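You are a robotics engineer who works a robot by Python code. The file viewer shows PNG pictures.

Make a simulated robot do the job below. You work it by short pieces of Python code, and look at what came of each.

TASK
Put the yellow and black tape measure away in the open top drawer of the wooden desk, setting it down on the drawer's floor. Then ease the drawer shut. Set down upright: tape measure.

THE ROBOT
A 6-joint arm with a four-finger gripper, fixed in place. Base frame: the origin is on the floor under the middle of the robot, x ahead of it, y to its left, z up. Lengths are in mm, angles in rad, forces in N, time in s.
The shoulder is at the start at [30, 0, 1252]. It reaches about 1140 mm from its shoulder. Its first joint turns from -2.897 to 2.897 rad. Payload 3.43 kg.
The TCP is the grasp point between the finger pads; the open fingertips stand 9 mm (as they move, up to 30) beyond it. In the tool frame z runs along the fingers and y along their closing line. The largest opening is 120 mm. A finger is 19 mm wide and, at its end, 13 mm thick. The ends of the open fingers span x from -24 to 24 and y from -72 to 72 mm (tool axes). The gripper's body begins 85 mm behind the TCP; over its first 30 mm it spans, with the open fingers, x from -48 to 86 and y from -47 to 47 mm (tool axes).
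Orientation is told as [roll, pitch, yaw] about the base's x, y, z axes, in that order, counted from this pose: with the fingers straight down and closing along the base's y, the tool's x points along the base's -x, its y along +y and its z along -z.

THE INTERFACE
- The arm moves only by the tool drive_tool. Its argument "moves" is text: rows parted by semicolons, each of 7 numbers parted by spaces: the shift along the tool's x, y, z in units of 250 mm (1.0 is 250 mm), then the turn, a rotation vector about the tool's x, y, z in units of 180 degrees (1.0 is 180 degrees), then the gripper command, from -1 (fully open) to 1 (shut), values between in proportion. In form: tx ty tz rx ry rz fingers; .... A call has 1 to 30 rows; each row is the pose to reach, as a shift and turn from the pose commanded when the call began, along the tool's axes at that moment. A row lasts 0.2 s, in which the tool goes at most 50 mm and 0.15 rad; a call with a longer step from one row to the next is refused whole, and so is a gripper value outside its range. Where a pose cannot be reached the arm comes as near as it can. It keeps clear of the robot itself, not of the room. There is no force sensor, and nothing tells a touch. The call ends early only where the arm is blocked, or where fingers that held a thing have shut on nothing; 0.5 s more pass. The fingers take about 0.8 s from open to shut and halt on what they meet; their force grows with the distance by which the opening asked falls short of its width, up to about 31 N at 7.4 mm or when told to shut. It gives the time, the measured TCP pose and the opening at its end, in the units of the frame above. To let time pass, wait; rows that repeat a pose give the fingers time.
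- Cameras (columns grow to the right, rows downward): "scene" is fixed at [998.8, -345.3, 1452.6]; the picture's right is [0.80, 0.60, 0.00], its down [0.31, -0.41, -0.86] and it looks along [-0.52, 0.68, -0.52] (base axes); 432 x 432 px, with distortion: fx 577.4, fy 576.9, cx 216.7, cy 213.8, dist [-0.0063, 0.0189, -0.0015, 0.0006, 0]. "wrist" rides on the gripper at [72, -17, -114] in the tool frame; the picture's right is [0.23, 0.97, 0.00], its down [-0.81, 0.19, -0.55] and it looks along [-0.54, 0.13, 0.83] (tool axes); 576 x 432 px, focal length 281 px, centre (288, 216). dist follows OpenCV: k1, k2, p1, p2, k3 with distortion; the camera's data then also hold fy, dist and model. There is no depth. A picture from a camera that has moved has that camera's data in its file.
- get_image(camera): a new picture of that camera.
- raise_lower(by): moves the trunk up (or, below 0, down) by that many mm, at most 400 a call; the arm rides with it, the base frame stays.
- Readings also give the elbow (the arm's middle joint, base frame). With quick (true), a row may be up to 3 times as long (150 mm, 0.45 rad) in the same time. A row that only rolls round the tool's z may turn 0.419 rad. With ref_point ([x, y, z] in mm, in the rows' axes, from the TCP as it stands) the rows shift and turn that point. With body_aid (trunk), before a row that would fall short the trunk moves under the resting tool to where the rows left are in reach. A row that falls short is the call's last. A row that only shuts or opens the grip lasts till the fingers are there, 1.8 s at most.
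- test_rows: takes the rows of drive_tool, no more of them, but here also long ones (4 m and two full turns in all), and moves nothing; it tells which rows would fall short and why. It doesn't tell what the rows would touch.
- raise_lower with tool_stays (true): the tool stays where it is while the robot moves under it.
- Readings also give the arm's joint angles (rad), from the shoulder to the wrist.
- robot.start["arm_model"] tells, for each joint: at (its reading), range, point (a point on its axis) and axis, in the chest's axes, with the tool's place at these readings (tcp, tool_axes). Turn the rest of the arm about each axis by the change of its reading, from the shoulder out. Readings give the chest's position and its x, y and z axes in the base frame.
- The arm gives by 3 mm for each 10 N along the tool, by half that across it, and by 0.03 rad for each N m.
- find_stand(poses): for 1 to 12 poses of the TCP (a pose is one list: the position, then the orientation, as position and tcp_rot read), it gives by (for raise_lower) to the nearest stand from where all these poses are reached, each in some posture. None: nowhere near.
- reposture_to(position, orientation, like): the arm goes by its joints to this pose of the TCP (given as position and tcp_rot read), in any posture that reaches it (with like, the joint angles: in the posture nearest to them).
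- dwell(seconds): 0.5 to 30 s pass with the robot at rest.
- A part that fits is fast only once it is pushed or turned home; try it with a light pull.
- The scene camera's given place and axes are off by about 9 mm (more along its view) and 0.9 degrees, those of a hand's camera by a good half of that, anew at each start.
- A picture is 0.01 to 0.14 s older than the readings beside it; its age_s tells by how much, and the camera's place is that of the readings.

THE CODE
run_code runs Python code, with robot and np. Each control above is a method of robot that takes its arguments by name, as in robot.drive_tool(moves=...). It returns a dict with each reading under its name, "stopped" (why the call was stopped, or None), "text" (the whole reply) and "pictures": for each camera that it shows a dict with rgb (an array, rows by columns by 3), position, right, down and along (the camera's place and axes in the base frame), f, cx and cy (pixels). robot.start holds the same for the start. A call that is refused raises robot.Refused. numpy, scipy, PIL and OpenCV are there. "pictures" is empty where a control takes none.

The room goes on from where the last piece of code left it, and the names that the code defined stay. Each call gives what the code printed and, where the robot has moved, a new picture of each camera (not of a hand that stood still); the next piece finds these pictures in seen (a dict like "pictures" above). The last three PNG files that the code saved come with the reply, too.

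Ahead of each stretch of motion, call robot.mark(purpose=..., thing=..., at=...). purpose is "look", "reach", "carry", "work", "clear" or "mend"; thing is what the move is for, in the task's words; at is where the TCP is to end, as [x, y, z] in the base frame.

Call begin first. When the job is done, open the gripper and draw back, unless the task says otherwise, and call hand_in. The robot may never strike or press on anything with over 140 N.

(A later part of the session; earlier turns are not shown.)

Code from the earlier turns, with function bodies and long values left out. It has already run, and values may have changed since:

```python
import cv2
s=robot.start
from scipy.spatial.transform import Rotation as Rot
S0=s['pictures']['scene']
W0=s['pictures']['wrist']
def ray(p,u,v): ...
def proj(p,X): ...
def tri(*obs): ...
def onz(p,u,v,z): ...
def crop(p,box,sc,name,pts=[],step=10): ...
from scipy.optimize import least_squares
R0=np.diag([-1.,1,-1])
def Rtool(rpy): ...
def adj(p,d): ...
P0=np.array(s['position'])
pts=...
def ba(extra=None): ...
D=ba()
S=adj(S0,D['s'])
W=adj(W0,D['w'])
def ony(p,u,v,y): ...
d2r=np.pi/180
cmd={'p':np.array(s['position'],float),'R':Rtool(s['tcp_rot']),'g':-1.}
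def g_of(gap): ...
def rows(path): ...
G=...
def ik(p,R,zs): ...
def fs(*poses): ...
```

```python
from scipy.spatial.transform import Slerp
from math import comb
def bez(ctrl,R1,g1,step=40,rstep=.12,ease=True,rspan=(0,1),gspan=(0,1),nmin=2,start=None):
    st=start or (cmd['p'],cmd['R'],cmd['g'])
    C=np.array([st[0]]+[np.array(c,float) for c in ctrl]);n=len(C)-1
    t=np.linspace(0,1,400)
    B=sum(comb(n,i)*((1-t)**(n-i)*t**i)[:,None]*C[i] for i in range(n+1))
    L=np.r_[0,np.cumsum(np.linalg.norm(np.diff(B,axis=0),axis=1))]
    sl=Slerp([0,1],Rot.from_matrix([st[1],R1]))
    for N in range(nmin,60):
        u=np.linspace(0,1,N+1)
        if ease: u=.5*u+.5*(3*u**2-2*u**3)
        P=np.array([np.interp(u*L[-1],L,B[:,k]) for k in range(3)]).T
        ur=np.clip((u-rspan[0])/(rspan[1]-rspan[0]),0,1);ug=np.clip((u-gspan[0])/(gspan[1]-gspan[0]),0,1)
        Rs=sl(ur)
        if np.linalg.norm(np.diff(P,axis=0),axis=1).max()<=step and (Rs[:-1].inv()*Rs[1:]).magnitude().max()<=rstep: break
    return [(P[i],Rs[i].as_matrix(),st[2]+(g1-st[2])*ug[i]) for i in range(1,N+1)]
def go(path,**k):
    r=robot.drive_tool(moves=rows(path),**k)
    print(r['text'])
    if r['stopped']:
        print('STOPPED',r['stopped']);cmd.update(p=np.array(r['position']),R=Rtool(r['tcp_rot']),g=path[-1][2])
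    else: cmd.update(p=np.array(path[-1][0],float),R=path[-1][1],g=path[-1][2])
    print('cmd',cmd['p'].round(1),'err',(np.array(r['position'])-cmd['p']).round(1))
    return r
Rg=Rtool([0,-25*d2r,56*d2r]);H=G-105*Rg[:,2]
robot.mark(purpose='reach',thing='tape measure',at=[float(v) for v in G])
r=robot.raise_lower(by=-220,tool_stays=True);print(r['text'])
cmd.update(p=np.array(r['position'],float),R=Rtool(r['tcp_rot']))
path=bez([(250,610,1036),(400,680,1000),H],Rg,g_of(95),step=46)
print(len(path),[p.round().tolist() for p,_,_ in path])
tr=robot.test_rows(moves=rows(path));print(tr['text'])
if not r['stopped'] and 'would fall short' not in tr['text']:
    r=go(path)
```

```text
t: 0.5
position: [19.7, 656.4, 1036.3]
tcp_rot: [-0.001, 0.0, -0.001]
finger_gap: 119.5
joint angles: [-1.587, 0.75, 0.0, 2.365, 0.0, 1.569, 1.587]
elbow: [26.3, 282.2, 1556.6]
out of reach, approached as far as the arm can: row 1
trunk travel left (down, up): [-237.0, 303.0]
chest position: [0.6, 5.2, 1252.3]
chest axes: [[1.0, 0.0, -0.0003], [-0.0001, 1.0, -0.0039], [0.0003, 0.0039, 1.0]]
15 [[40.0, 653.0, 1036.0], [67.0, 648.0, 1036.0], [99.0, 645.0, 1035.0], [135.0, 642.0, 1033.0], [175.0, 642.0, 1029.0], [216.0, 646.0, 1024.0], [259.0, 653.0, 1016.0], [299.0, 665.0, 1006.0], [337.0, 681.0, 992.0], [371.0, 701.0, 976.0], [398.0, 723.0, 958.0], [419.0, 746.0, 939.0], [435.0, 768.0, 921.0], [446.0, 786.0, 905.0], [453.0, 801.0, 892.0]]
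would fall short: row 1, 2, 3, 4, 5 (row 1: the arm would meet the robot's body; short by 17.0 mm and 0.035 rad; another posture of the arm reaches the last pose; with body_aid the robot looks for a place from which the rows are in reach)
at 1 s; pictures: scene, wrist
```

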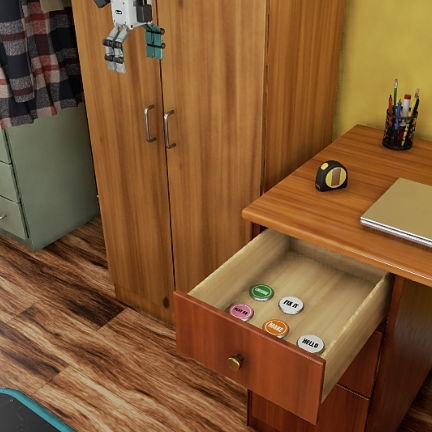

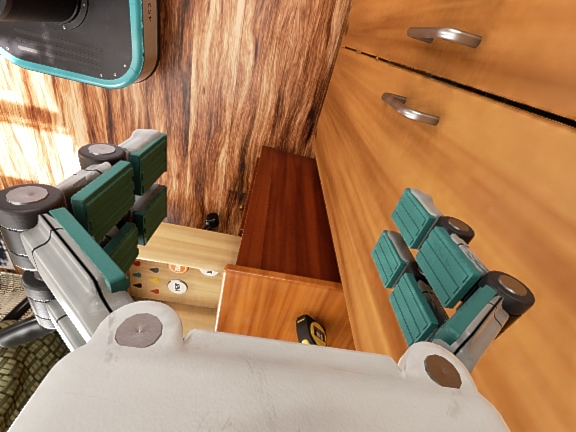

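```python
print(r['stopped'])
for dv in ([30,0,0],[-30,0,0],[0,20,0],[0,-20,0],[0,0,30],[0,0,-30],[100,0,0],[200,0,0],[300,0,0],[100,10,-30]):
    print(dv,robot.test_rows(moves=rows([(cmd['p']+dv,cmd['R'],-1)]))['text'])
for p,R,g in path: print(p.round(),ik(p,R,1252))
```

```text
None
[30, 0, 0] every row is in reach
[-30, 0, 0] would fall short: row 1 (row 1: the arm would meet the robot's body; short by 28.0 mm and 0.0 rad; no clear posture reaches the last pose from here; it does with the tool turned by [-0.192, 0.192, 0.0] rad about the base axes; with body_aid the robot looks for a place from which the rows are in reach)
[0, 20, 0] every row is in reach
[0, -20, 0] would fall short: row 1 (row 1: the arm would meet the robot's body; short by 20.0 mm and 0.0 rad; the last pose is in reach with the trunk moved by 50.0 mm; with body_aid the robot looks for a place from which the rows are in reach)
[0, 0, 30] would fall short: row 1 (row 1: the arm would meet the robot's body; short by 31.0 mm and 0.0 rad; the last pose is in reach with the trunk moved by 50.0 mm; with body_aid the robot looks for a place from which the rows are in reach)
[0, 0, -30] every row is in reach
[100, 0, 0] every row is in reach
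[200, 0, 0] every row is in reach
[300, 0, 0] every row is in reach
[100, 10, -30] every row is in reach
[  40.  653. 1036.] (np.float64(0.75), np.float64(2.37), 551)
[  67.  648. 1036.] (np.float64(0.74), np.float64(2.39), 545)
[  99.  645. 1035.] (np.float64(0.74), np.float64(2.4), 539)
[ 135.  642. 1033.] (np.float64(0.73), np.float64(2.41), 535)
[ 175.  642. 1029.] (np.float64(0.74), np.float64(2.42), 535)
[ 216.  646. 1024.] (np.float64(0.76), np.float64(2.43), 539)
[ 259.  653. 1016.] (np.float64(0.79), np.float64(2.42), 549)
[ 299.  665. 1006.] (np.float64(0.84), np.float64(2.42), 565)
[337. 681. 992.] (np.float64(0.9), np.float64(2.4), 586)
[371. 701. 976.] (np.float64(0.97), np.float64(2.38), 610)
[398. 723. 958.] (np.float64(1.05), np.float64(2.36), 635)
[419. 746. 939.] (np.float64(1.13), np.float64(2.33), 660)
[435. 768. 921.] (np.float64(1.2), np.float64(2.3), 683)
[446. 786. 905.] (np.float64(1.27), np.float64(2.27), 703)
[453. 801. 892.] (np.float64(1.33), np.float64(2.24), 718)
at 1 s; pictures: scene, wrist
```

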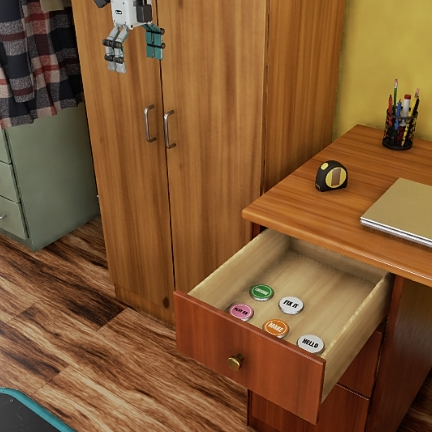

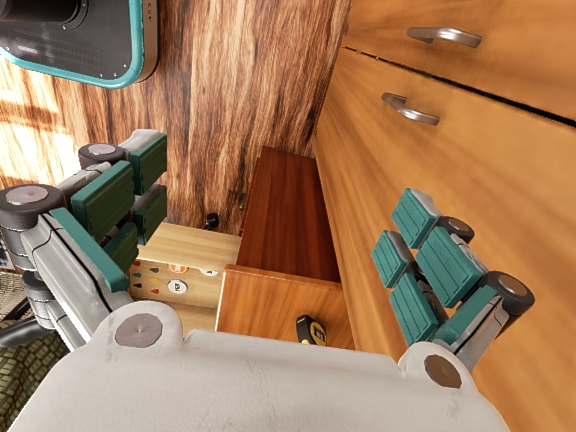

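```python
path=bez([(260,660,1030),(400,670,990),H],Rg,g_of(95),step=46,rspan=(.2,1))
print(len(path),[(p.round().tolist(),float(ik(p,R,1252)[0])) for p,R,_ in path])
tr=robot.test_rows(moves=rows(path));print(tr['text'])
if 'would fall short' not in tr['text']:
    r=go(path)
    if not r['stopped']:
        Wh0=robot.get_image(camera='wrist')['pictures']['wrist']
        r=robot.raise_lower(by=-215,tool_stays=True);print(r['text'])
```

```text
14 [([42.0, 657.0, 1036.0], 0.76), ([71.0, 657.0, 1034.0], 0.77), ([106.0, 658.0, 1032.0], 0.78), ([145.0, 660.0, 1029.0], 0.79), ([187.0, 663.0, 1024.0], 0.8), ([231.0, 667.0, 1017.0], 0.83), ([275.0, 674.0, 1008.0], 0.86), ([318.0, 684.0, 995.0], 0.91), ([357.0, 699.0, 979.0], 0.97), ([390.0, 719.0, 960.0], 1.04), ([415.0, 741.0, 940.0], 1.12), ([434.0, 764.0, 921.0], 1.2), ([446.0, 785.0, 905.0], 1.27), ([453.0, 801.0, 892.0], 1.33)]
every row is in reach
t: 4.4
position: [451.4, 802.9, 892.6]
tcp_rot: [-0.005, -0.44, 0.982]
finger_gap: 94.8
joint angles: [-1.101, 1.306, 0.0, 2.255, -0.061, 1.133, 0.133]
elbow: [213.7, 357.5, 1359.8]
joints allow a turn about the tool's z of: [2.793, -3.142]
trunk travel left (down, up): [-237.0, 303.0]
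chest position: [3.3, 4.7, 1251.1]
chest axes: [[1.0, 0.0, -0.0023], [0.0, 1.0, -0.0044], [0.0023, 0.0044, 1.0]]
cmd [453.2 801.2 892.2] err [-1.8  1.7  0.4]
t: 8.1
position: [452.5, 803.4, 894.7]
tcp_rot: [-0.003, -0.435, 0.984]
finger_gap: 94.8
joint angles: [-1.101, 0.981, 0.0, 1.967, -0.059, 1.133, 0.133]
elbow: [188.6, 309.3, 1269.1]
trunk travel left (down, up): [-22.0, 518.0]
chest position: [1.8, 3.8, 1035.0]
chest axes: [[1.0, 0.0, -0.0022], [0.0, 1.0, -0.0043], [0.0022, 0.0043, 1.0]]
at 8 s; pictures: scene, wrist
```

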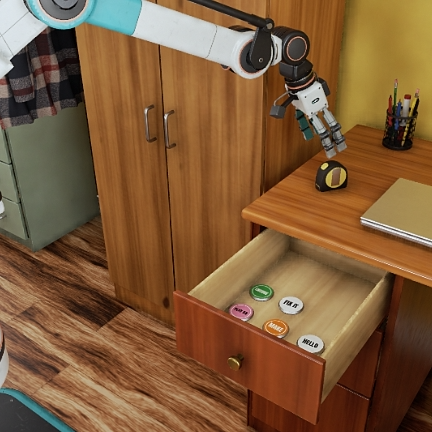

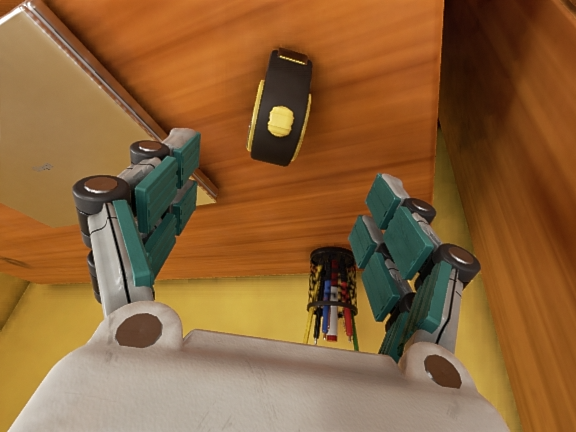

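```python
S1=seen['scene'];W1=seen['wrist'];r1=r
P1=np.array(r['position']);R1=Rtool(r['tcp_rot'])
crop(W1,(230,35,330,180),8,'a.png')
tips=[P1+R1@[x,y,18] for x in(-24,24) for y in (-60,-47.4,47.4,60)]
crop(S1,(280,90,370,200),11,'b.png',pts=[proj(S,t) for t in tips])
crop(W1,(0,0,576,432),2,'c.png',pts=[proj(adj(W1,D['w']),t) for t in tips+[[601,737,760],[600,976,760],[357,1255,745],[460.6,794.4,768.7]]],step=50)
```

```text
at 8 s; pictures: a.png, b.png, c.png
```

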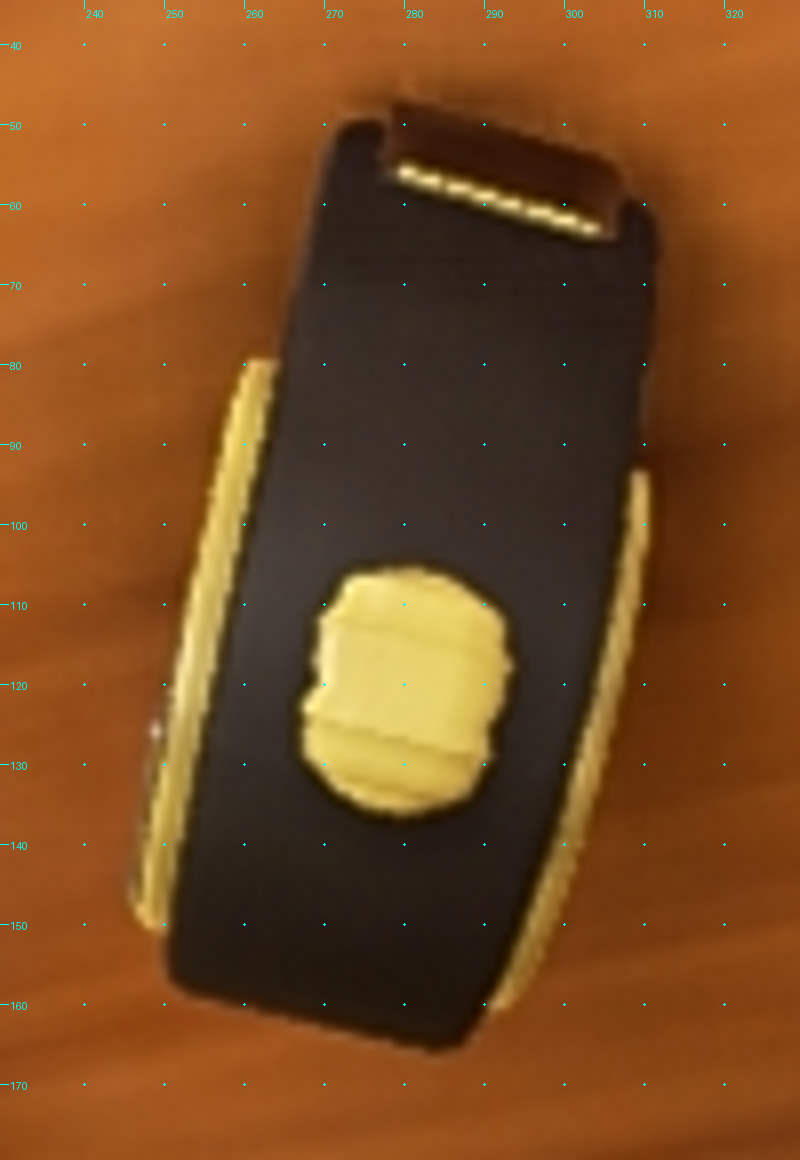

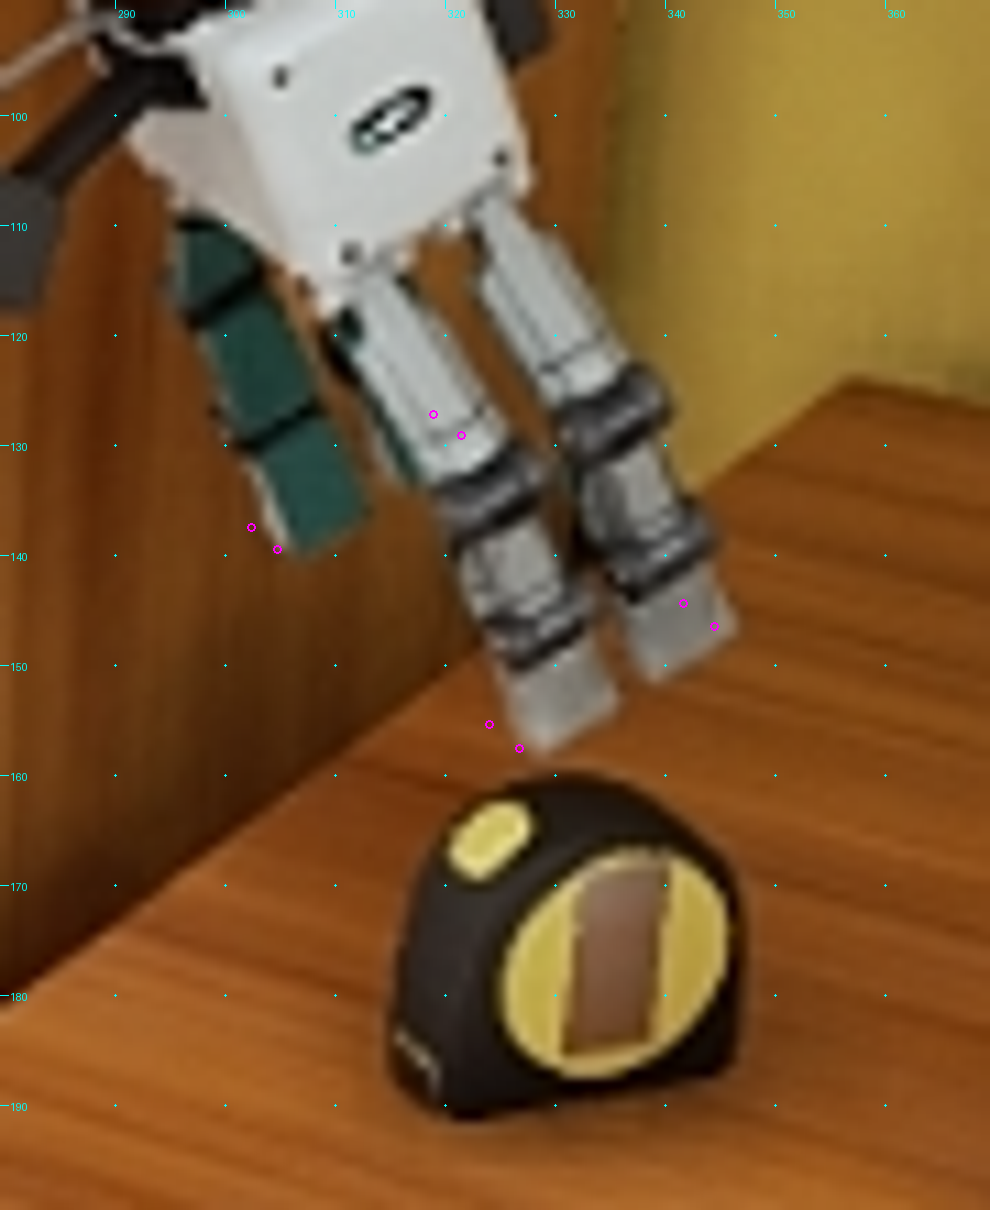

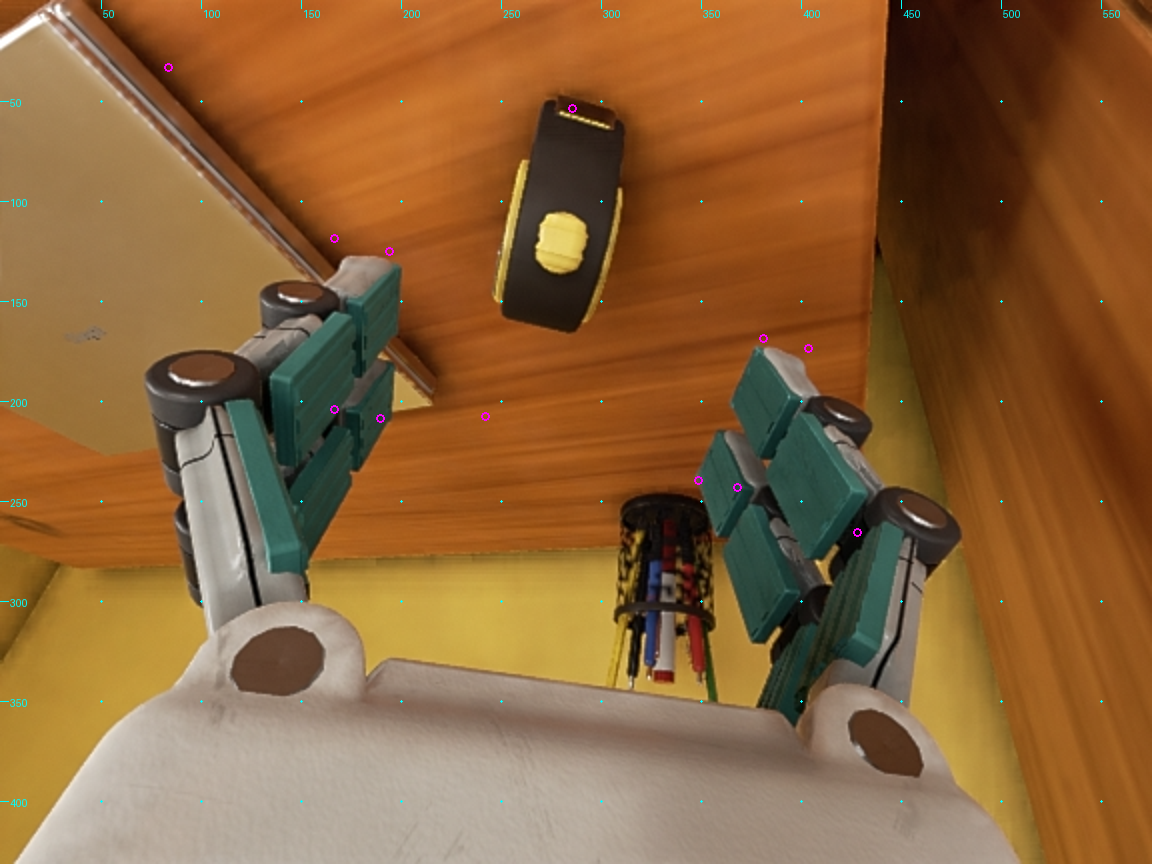

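```python
crop(S0,(350,70,432,235),8,'a.png')
crop(W1,(160,115,420,355),5,'b.png')
crop(W1,(0,0,80,60),10,'c.png')
```

```text
at 8 s; pictures: a.png, b.png, c.png
```

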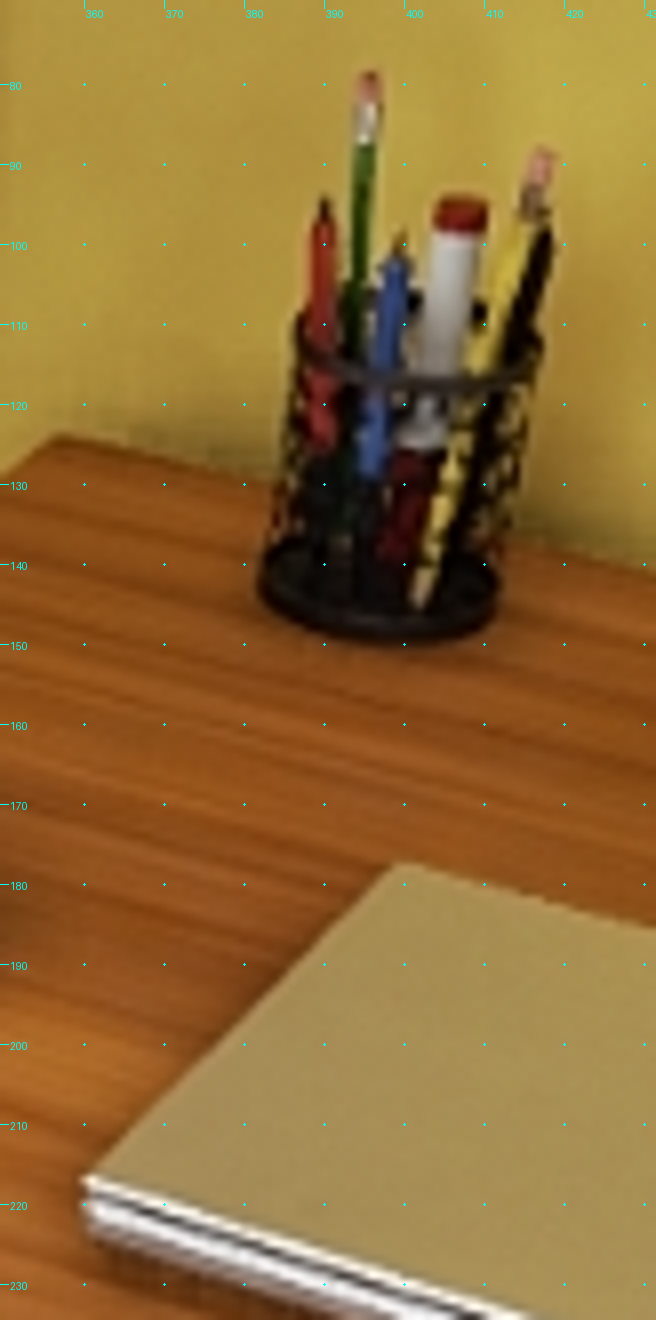

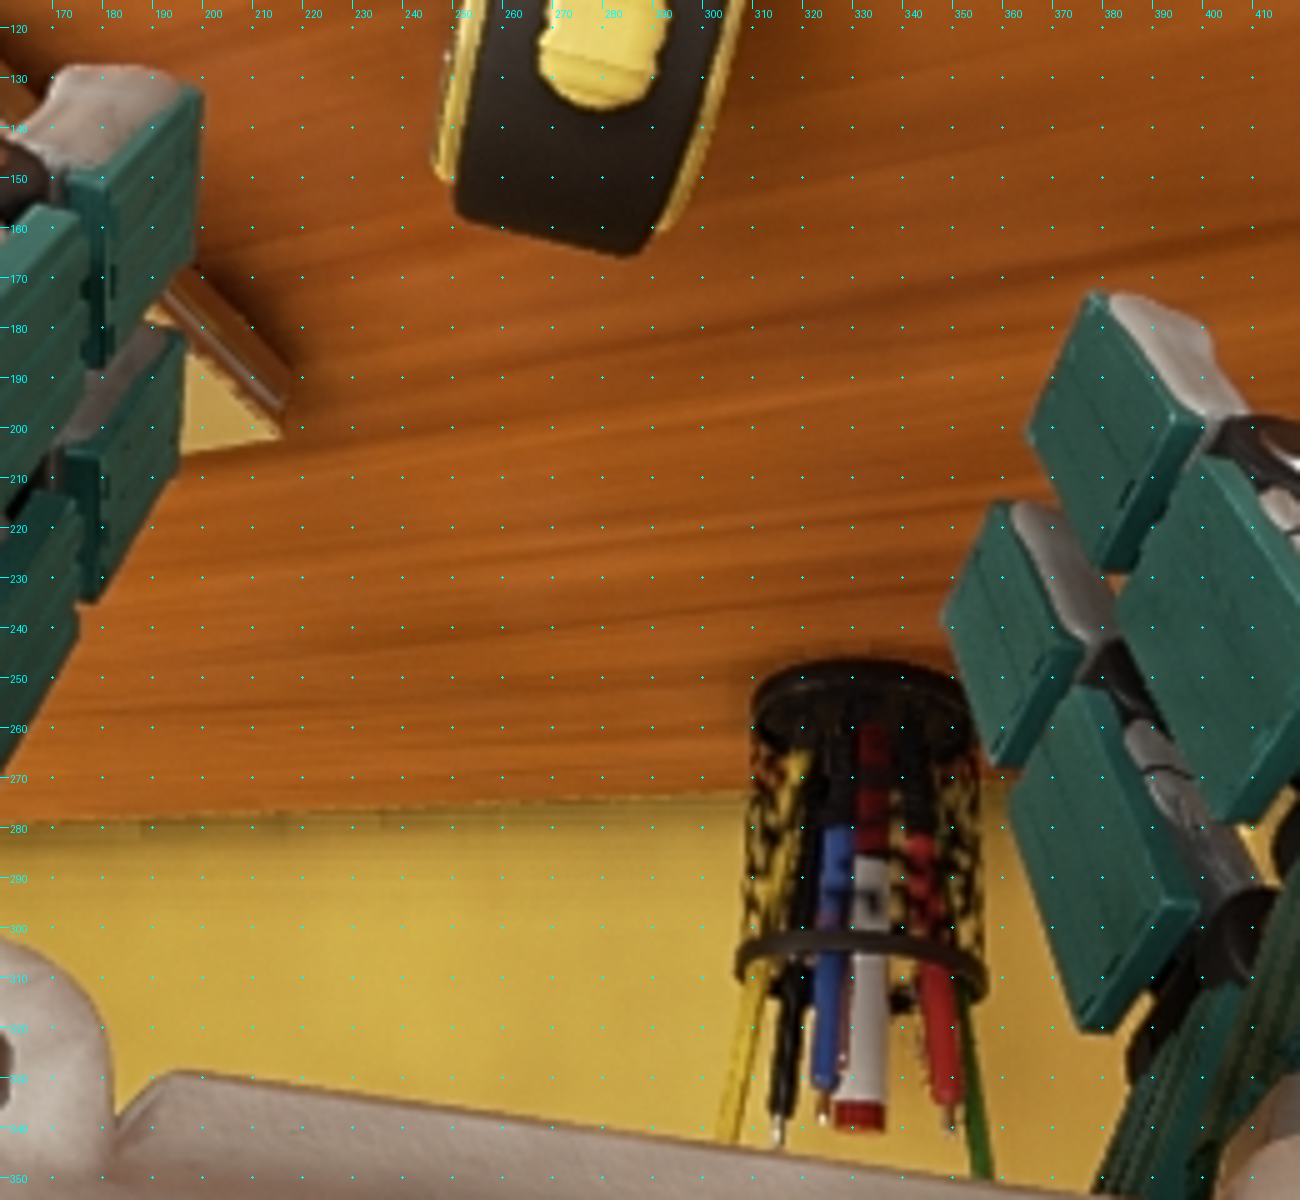

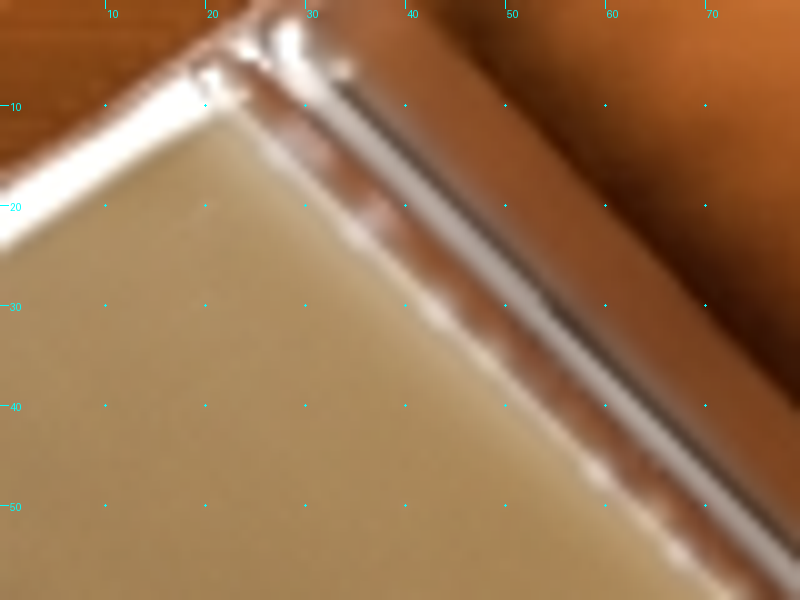

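```python
pts['tab'].append((W1,'w',291.7,59.5))
pts['button']=[(S0,'s',324,165.7),(W1,'w',280.2,121)]
pts['lap1']=[(S0,'s',360.5,216.2),(W1,'w',22,10.5)]
pts['lap2']=[(S0,'s',399.5,177),(W1,'w',216.5,202)]
pts['cap']=[(S0,'s',407,96.3),(W1,'w',331.5,338)]
pts['redpen']=[(S0,'s',390,94.2),(W1,'w',349.5,341.5)]
pts['bluepen']=[(S0,'s',399.7,98.5),(W1,'w',324,339)]
pts['tipA']=[(S1,'s',306.3,140.3),(W1,'w',377.3,173.3)]
def extra(D,X):
    r=[]
    w=adj(W1,D['w']);sc=adj(S1,D['s'])
    tA=R1.T@(X['tipA']-P1)   # x=+24, y=+47.4
    r+=[(tA[0]-23.5)/.7,(tA[1]-47.4)/1.5]
    for (sx,sy),uv in {(1,-1):(200,132.7),(-1,-1):(195.5,209),(-1,1):(347.7,238.5)}.items():
        r+=list((proj(w,P1+R1@(tA*[sx,sy,1]))-uv)/1.5)
    for sx,uv in {1:(328.3,158.3),-1:(346.5,146.8)}.items():
        r+=list((proj(sc,P1+R1@[24*sx,-57,tA[2]])-uv)/1.)
    r+=[(X['lap1'][2]-X['lap2'][2])/.7,(X['hello'][2]-X['make'][2])/1,(X['hello'][2]-X['fixit'][2])/1]
    global XX;XX=X
    return r
D=ba(extra)
S=adj(S0,D['s']);W=adj(W0,D['w']);Wa=adj(W1,D['w'])
for n in ('tipA','tab','button'): print(n,(R1.T@(XX[n]-P1)).round(1))
```

```text
cost 8.942457497512088 S [ 2.29220e+00  1.89270e+00  1.07935e+01 -9.20000e-03  4.90000e-03
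  1.85000e-02] W [ 1.1271e+00 -1.5380e-01 -4.3610e+00 -6.2000e-03  5.5000e-03 -2.4000e-03]
corner [359.2 613.5 750.8] [[-0.5, 0.4], [0.3, 0.5]]
hello [624.2 476.3 591.7] [[-0.1, -0.0], [0.0, 0.2]]
make [539.9 477.1 591.7] [[0.1, -0.0], [-0.1, -0.1]]
fixit [530.  560.5 591.8] [[0.4, -0.1], [-0.2, -0.5]]
tab [457.  794.9 767.6] [[-0.2, -0.1], [0.6, 0.2], [-0.1, -0.2]]
button [464.3 806.3 817.8] [[-0.0, 0.0], [-0.0, 0.0]]
lap1 [609.4 705.8 777.8] [[0.4, 0.2], [0.1, -0.2]]
lap2 [608.4 928.8 777.6] [[-0.5, -0.0], [-0.2, 0.4]]
cap [ 518.3 1172.   890.9] [[0.0, 0.1], [0.0, 0.1]]
redpen [ 483.1 1137.1  900.2] [[0.0, 0.1], [0.0, 0.1]]
bluepen [ 516.4 1120.1  901. ] [[-0.0, -0.1], [-0.0, -0.1]]
tipA [406.8 820.2 863.9] [[0.5, 0.1], [0.1, -0.1]]
tipA [23.3 47.4 23. ]
tab [ 57.7  -8.1 113.4]
button [24.3 -8.  73.6]
at 8 s; pictures: none, as the robot has not moved
```

```python
th=np.linspace(0,2*np.pi,361)
def projs(p,X):
    d=np.array(X,float)-p['position'];c=d@np.array([p['right'],p['down'],p['along']]).T
    K=np.array([[p['f'],0,p['cx']],[0,p.get('fy',p['f']),p['cy']],[0,0,1]])
    return cv2.projectPoints(np.ascontiguousarray(c),np.zeros(3),np.zeros(3),K,np.array(p.get('dist',np.zeros(5)),float))[0][:,0]
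def disc(x,side,rad=None,hw=None):
    a=np.array([np.cos(x[3]),np.sin(x[3]),0]);n=np.array([-a[1],a[0],0]);rad=rad or x[4];hw=hw or x[5]
    return x[:3]+side*hw*n+rad*(np.cos(th)[:,None]*a+np.sin(th)[:,None]*[0,0,1])
def res(x):
    r=[]
    for side,e0,e1 in ((-1,(262,79.5),(248.5,150.7)),(1,(309.3,93.3),(292,160.5))):
        q=projs(Wa,disc(x,side));t=q@[-.23,.97]
        r+=list(q[t.argmin()]-e0)+list(q[t.argmax()]-e1)
    q=projs(S,disc(x,-1))
    r+=[(q[:,0].min()-325)*2,(q[:,0].max()-345.7)*2,(q[:,1].min()-166.5)*2,(q[:,1].max()-187.4)*2]
    return np.array(r)
o=least_squares(res,[478,830,788,1.,28,17],diff_step=1e-3,x_scale=[1,1,1,.01,1,1]);T=o.x;print(T.round(3),T[3]/d2r,o.fun.round(1))
a=np.array([np.cos(T[3]),np.sin(T[3]),0]);n=np.array([-a[1],a[0],0])
def onplane(p,u,v,X,nn):
    o,r=ray(p,u,v);return o+r*((X-o)@nn)/(r@nn)
for uv in ((324,191.2),(334,189.3),(344,187.3)):
    X=onplane(S,*uv,T[:3]-14.5*n,n);print(X.round(1),((X-T[:3])@a).round(1))
print('tab rel',(XX['tab']-T[:3])@np.array([a,n,[0,0,1]]).T,(XX['button']-T[:3])@np.array([a,n,[0,0,1]]).T)
for z in (748,752,756):
    print(z,'left edge W1',onz(Wa,443,5,z),onz(Wa,433,195,z),'S',onz(S,300,165.5,z),'back edge',onz(Wa,170,279,z),onz(Wa,300,273,z),onz(S,370,127,z),onz(S,425,139.3,z))
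```

```text
[477.838 825.978 791.579   0.961  26.643  18.004] 55.0882418901605 [ 0.6 -0.2 -0.4  0.   0.  -0.7 -0.   0.9  1.  -0.6  1.  -0.8]
[475.2 796.8 755.8] -25.4
[490.7 819.1 755.9] 1.7
[506.4 841.6 756.2] 29.2
tab rel [-37.4021842   -0.64016849 -24.01417355] [-23.90051857  -0.14639321  26.18073803]
748 left edge W1 [356.8 802.3 748. ] [ 355.6 1014.3  748. ] S [352.5 898.6 748. ] back edge [ 983.5 1254.3  748. ] [ 611.  1249.7  748. ] [ 399.4 1244.8  748. ] [ 566.  1249.6  748. ]
752 left edge W1 [357.6 800.3 752. ] [ 356.4 1008.6  752. ] S [356.2 891.5 752. ] back edge [ 972.9 1244.2  752. ] [ 607.2 1239.6  752. ] [ 402.9 1235.7  752. ] [ 568.4 1240.5  752. ]
756 left edge W1 [358.3 798.4 756. ] [ 357.2 1002.8  756. ] S [359.9 884.4 756. ] back edge [ 962.3 1234.   756. ] [ 603.4 1229.6  756. ] [ 406.3 1226.6  756. ] [ 570.9 1231.4  756. ]
at 8 s; pictures: none, as the robot has not moved
```

```python
cmd.update(p=np.array(r1['position'],float)-[-1,1.5,1],R=Rtool([0,-25*d2r,56.2*d2r]))
Rg=Rtool([0,-25*d2r,55.2*d2r])
G=T[:3]+[0,0,2]-1.0*n-14*Rg[:,2];print(G)
robot.mark(purpose='reach',thing='tape measure',at=[float(v) for v in G])
path=bez([G-45*Rg[:,2],G],Rg,g_of(70),step=22)
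path+=[(G,Rg,g_of(60)),(G,Rg,1.)]
tr=robot.test_rows(moves=rows(path));print(len(path),tr['text'])
if 'would fall short' not in tr['text']: r=go(path)
```

```text
[475.28143707 820.54734822 806.26779604]
8 every row is in reach
t: 10.8
position: [474.0, 820.7, 807.3]
tcp_rot: [0.001, -0.436, 0.96]
finger_gap: 31.9
joint angles: [-1.091, 1.159, 0.0, 2.03, -0.061, 1.134, 0.145]
elbow: [209.2, 336.9, 1199.5]
joints allow a turn about the tool's z of: [2.793, -3.142]
trunk travel left (down, up): [-22.0, 518.0]
chest position: [1.9, 3.9, 1035.1]
chest axes: [[1.0, 0.0, -0.0024], [0.0, 1.0, -0.0044], [0.0024, 0.0044, 1.0]]
cmd [475.3 820.5 806.3] err [-1.3  0.2  1. ]
at 11 s; pictures: scene, wrist
```

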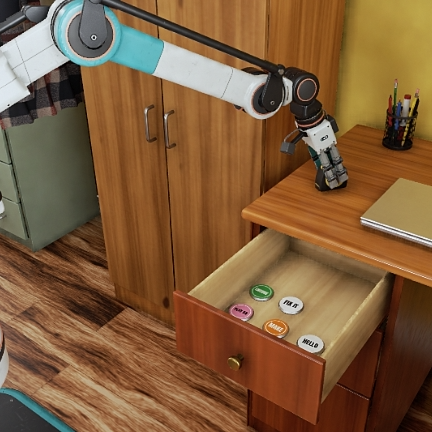

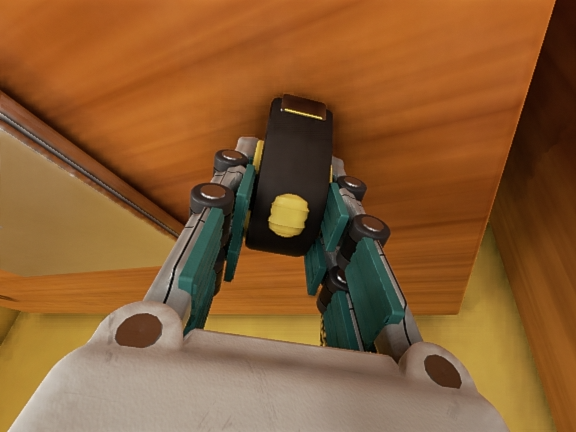

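```python
S2=seen['scene'];W2=seen['wrist'];r2=r;P2=np.array(r['position']);R2=Rtool(r['tcp_rot'])
Wb=adj(W2,D['w'])
crop(W2,(190,80,400,310),5,'a.png',pts=[proj(Wb,XX['tab']),proj(Wb,XX['button'])])
crop(S2,(270,100,370,205),10,'b.png')
print(tri((Wa,291.7,59.5),(Wb,303,114)),tri((Wa,280.2,121),(Wb,289,215)))
print('back corner',tri((S,357,124),(Wb,458,314)))
for z in (580,585,590):
    print(z,[onz(S,*uv,z) for uv in ((290,251),(376,283),(228,305))],[onz(W,*uv,z) for uv in ((170,301.5),(213,307.5))])
for n_,uv in dict(g=(261,291),p=(240.5,311),f=(290.6,304),fl=(278,305),fr=(303,305),h=(310.3,343),hl=(296.5,344),hr=(324,344)).items(): print(n_,onz(S,*uv,592))
```

```text
(array([455.3, 792.6, 772.6]), [0.1, 0.1]) (array([463.4, 805.7, 818.8]), [0.5, 0.5])
back corner (array([ 358.9, 1238. ,  752.4]), [1.9, 1.9])
580 [array([416.7, 752.9, 580. ]), array([650.3, 755.8, 580. ]), array([408.8, 486.8, 580. ])] [array([711.6, 454.1, 580. ]), array([709.5, 585.5, 580. ])]
585 [array([420.1, 746.6, 585. ]), array([652.3, 749.5, 585. ]), array([412.2, 482. , 585. ])] [array([704.9, 455.8, 585. ]), array([702.8, 586. , 585. ])]
590 [array([423.4, 740.3, 590. ]), array([654.3, 743.2, 590. ]), array([415.6, 477.2, 590. ])] [array([698.2, 457.4, 590. ]), array([696.1, 586.5, 590. ])]
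g [450.8 559.9 592. ]
p [451.3 474.8 592. ]
f [529.7 559.5 592. ]
fl [508.4 540.2 592. ]
fr [554.  572.5 592. ]
h [624.6 476.1 592. ]
hl [602.9 457.1 592. ]
hr [648.9 489.9 592. ]
at 11 s; pictures: a.png, b.png
```

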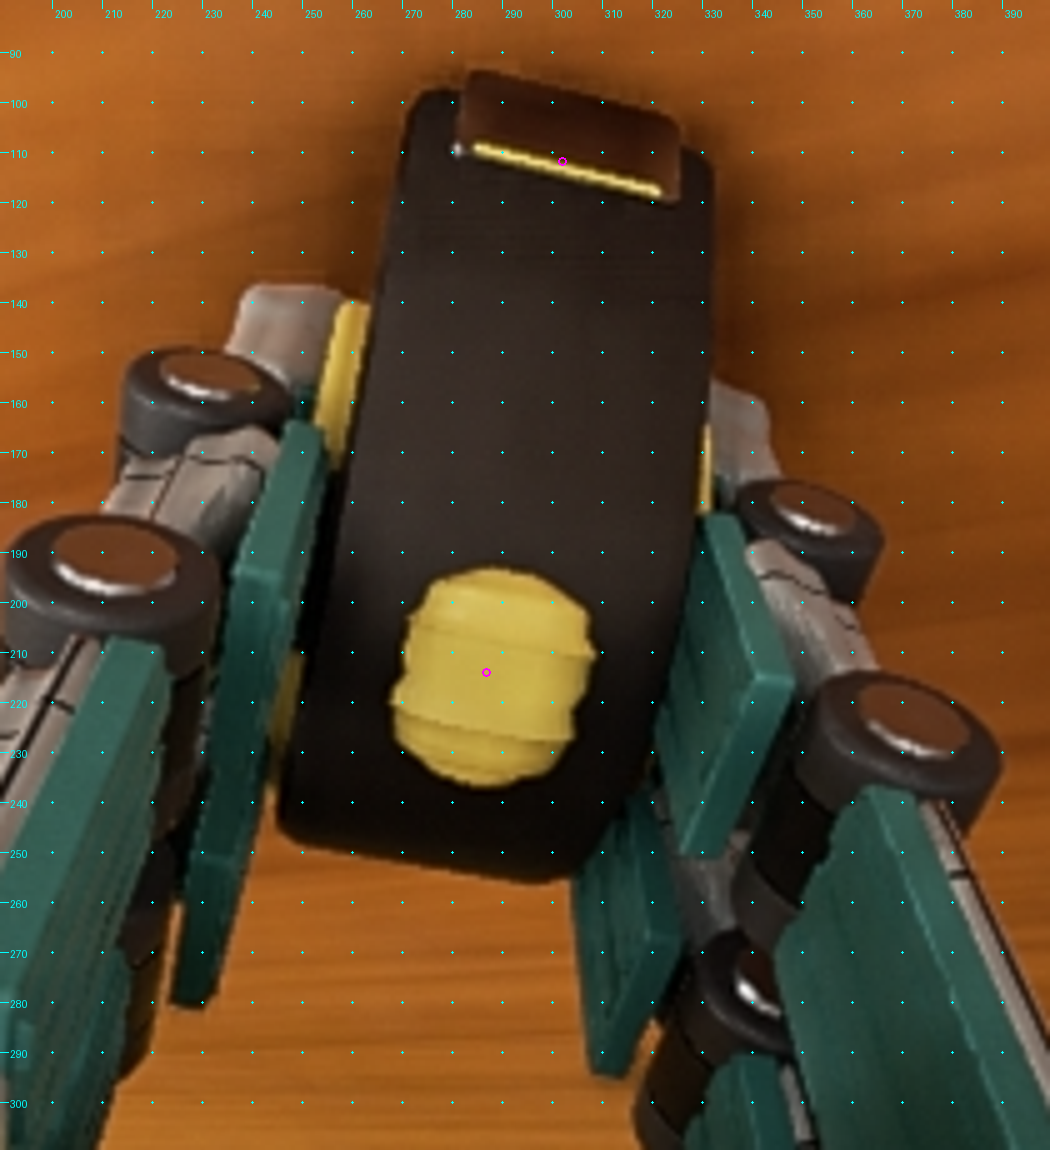

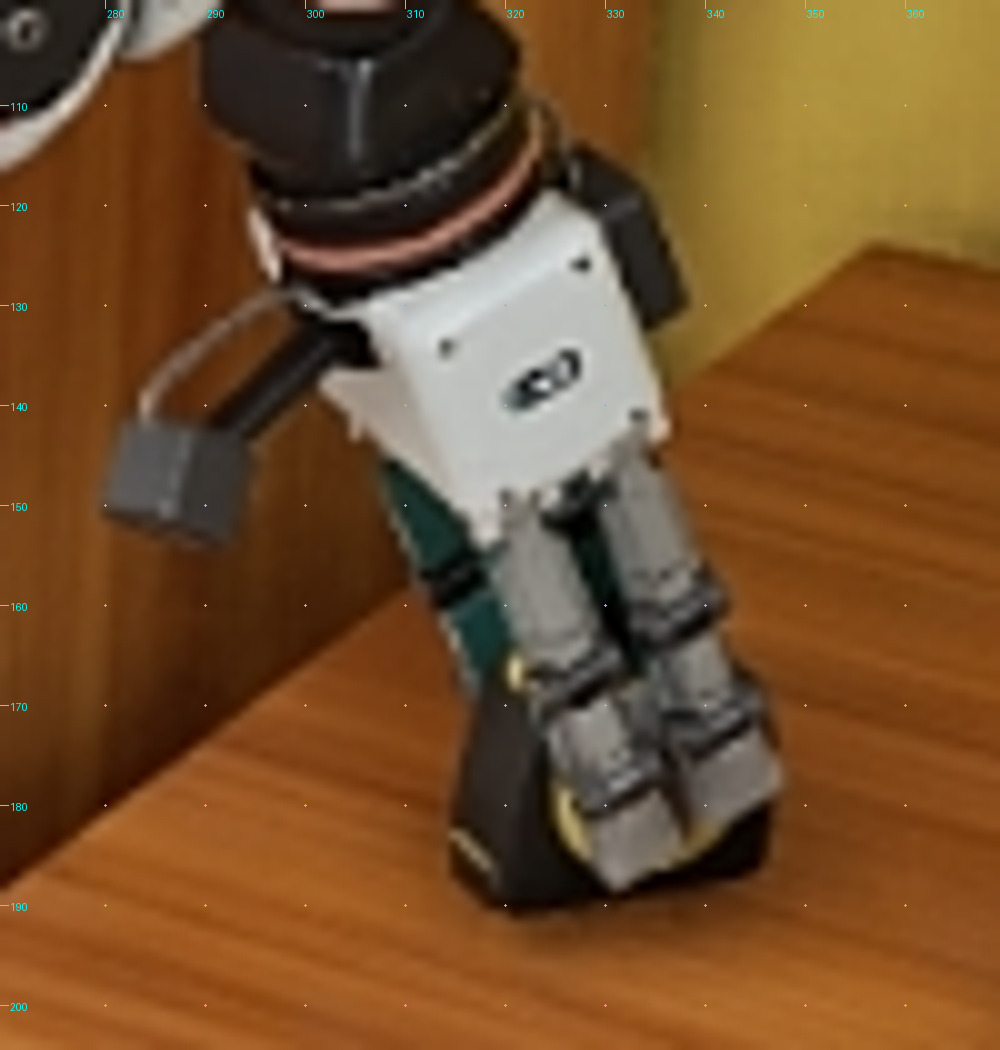

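```python
Rp=Rtool([0,-25*d2r,88*d2r])
A=np.array([622,543,686.])
path=bez([G+[0,-3,95],(530,700,880),(622,530,920),(622,530,800),A],Rp,1.,step=36,rspan=(.1,.75))
print(len(path),[(p.round().tolist(),float(ik(p,R,1035)[0])) for p,R,_ in path])
tr=robot.test_rows(moves=rows(path));print(tr['text'])
ok=all(p[2]>826 for p,_,_ in path[2:] if p[1]>568)
print(ok)
if ok and 'would fall short' not in tr['text']:
    robot.mark(purpose='carry',thing='tape measure',at=[622,562,634])
    r=go(path)
```

```text
17 [([476.0, 818.0, 823.0], 1.16), ([480.0, 810.0, 842.0], 1.11), ([488.0, 792.0, 858.0], 1.06), ([499.0, 769.0, 869.0], 1.01), ([513.0, 742.0, 877.0], 0.96), ([527.0, 712.0, 880.0], 0.92), ([543.0, 681.0, 881.0], 0.89), ([559.0, 650.0, 877.0], 0.87), ([576.0, 619.0, 870.0], 0.87), ([591.0, 590.0, 856.0], 0.88), ([604.0, 566.0, 834.0], 0.91), ([613.0, 550.0, 807.0], 0.95), ([618.0, 542.0, 777.0], 1.0), ([621.0, 539.0, 749.0], 1.05), ([622.0, 540.0, 724.0], 1.1), ([622.0, 541.0, 703.0], 1.14), ([622.0, 543.0, 686.0], 1.17)]
every row is in reach
True
t: 14.8
position: [617.7, 545.2, 683.3]
tcp_rot: [-0.002, -0.437, 1.53]
finger_gap: 31.9
joint angles: [-0.649, 1.157, 0.0, 2.443, 0.346, 1.293, -0.93]
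elbow: [333.1, 230.9, 1204.7]
joints allow a turn about the tool's z of: [3.84, -1.92]
trunk travel left (down, up): [-22.0, 518.0]
chest position: [3.0, 3.7, 1033.9]
chest axes: [[1.0, 0.0, -0.0036], [0.0, 1.0, -0.0032], [0.0036, 0.0032, 1.0]]
cmd [622. 543. 686.] err [-4.3  2.2 -2.7]
at 15 s; pictures: scene, wrist
```

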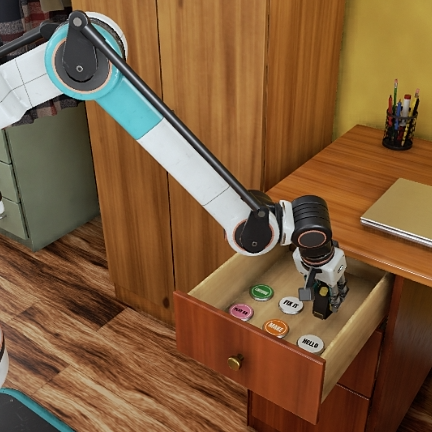

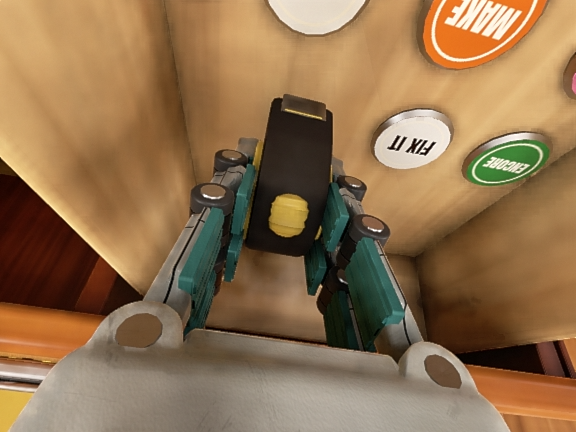

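```python
S3=seen['scene'];W3=seen['wrist'];r3=r;P3=np.array(r['position']);R3=Rtool(r['tcp_rot'])
Wc=adj(W3,D['w'])
print(W3['position'],P3+R3@[72,-17,-114])
crop(W3,(350,0,576,290),5,'a.png',pts=[proj(Wc,XX['fixit']),proj(Wc,XX['make']),proj(Wc,[450.8,559.9,592]),proj(Wc,[420,746.6,585])])
crop(S3,(215,185,400,370),6,'b.png')
crop(W3,(0,0,576,432),2,'c.png',step=50)
print(tri((S,290.6,304),(Wc,412,143)),tri((S,261,291),(Wc,507,164)),tri((S,290,251),(Wc,415,258)))
```

```text
[629.8 430.4 756.7] [629.82909252 431.11481131 756.1454174 ]
(array([528.4, 560.1, 592.7]), [1.5, 1.5]) (array([452.1, 557.8, 595.9]), [1.5, 1.5]) (array([433.9, 718.7, 606.3]), [1.0, 1.0])
at 15 s; pictures: a.png, b.png, c.png
```

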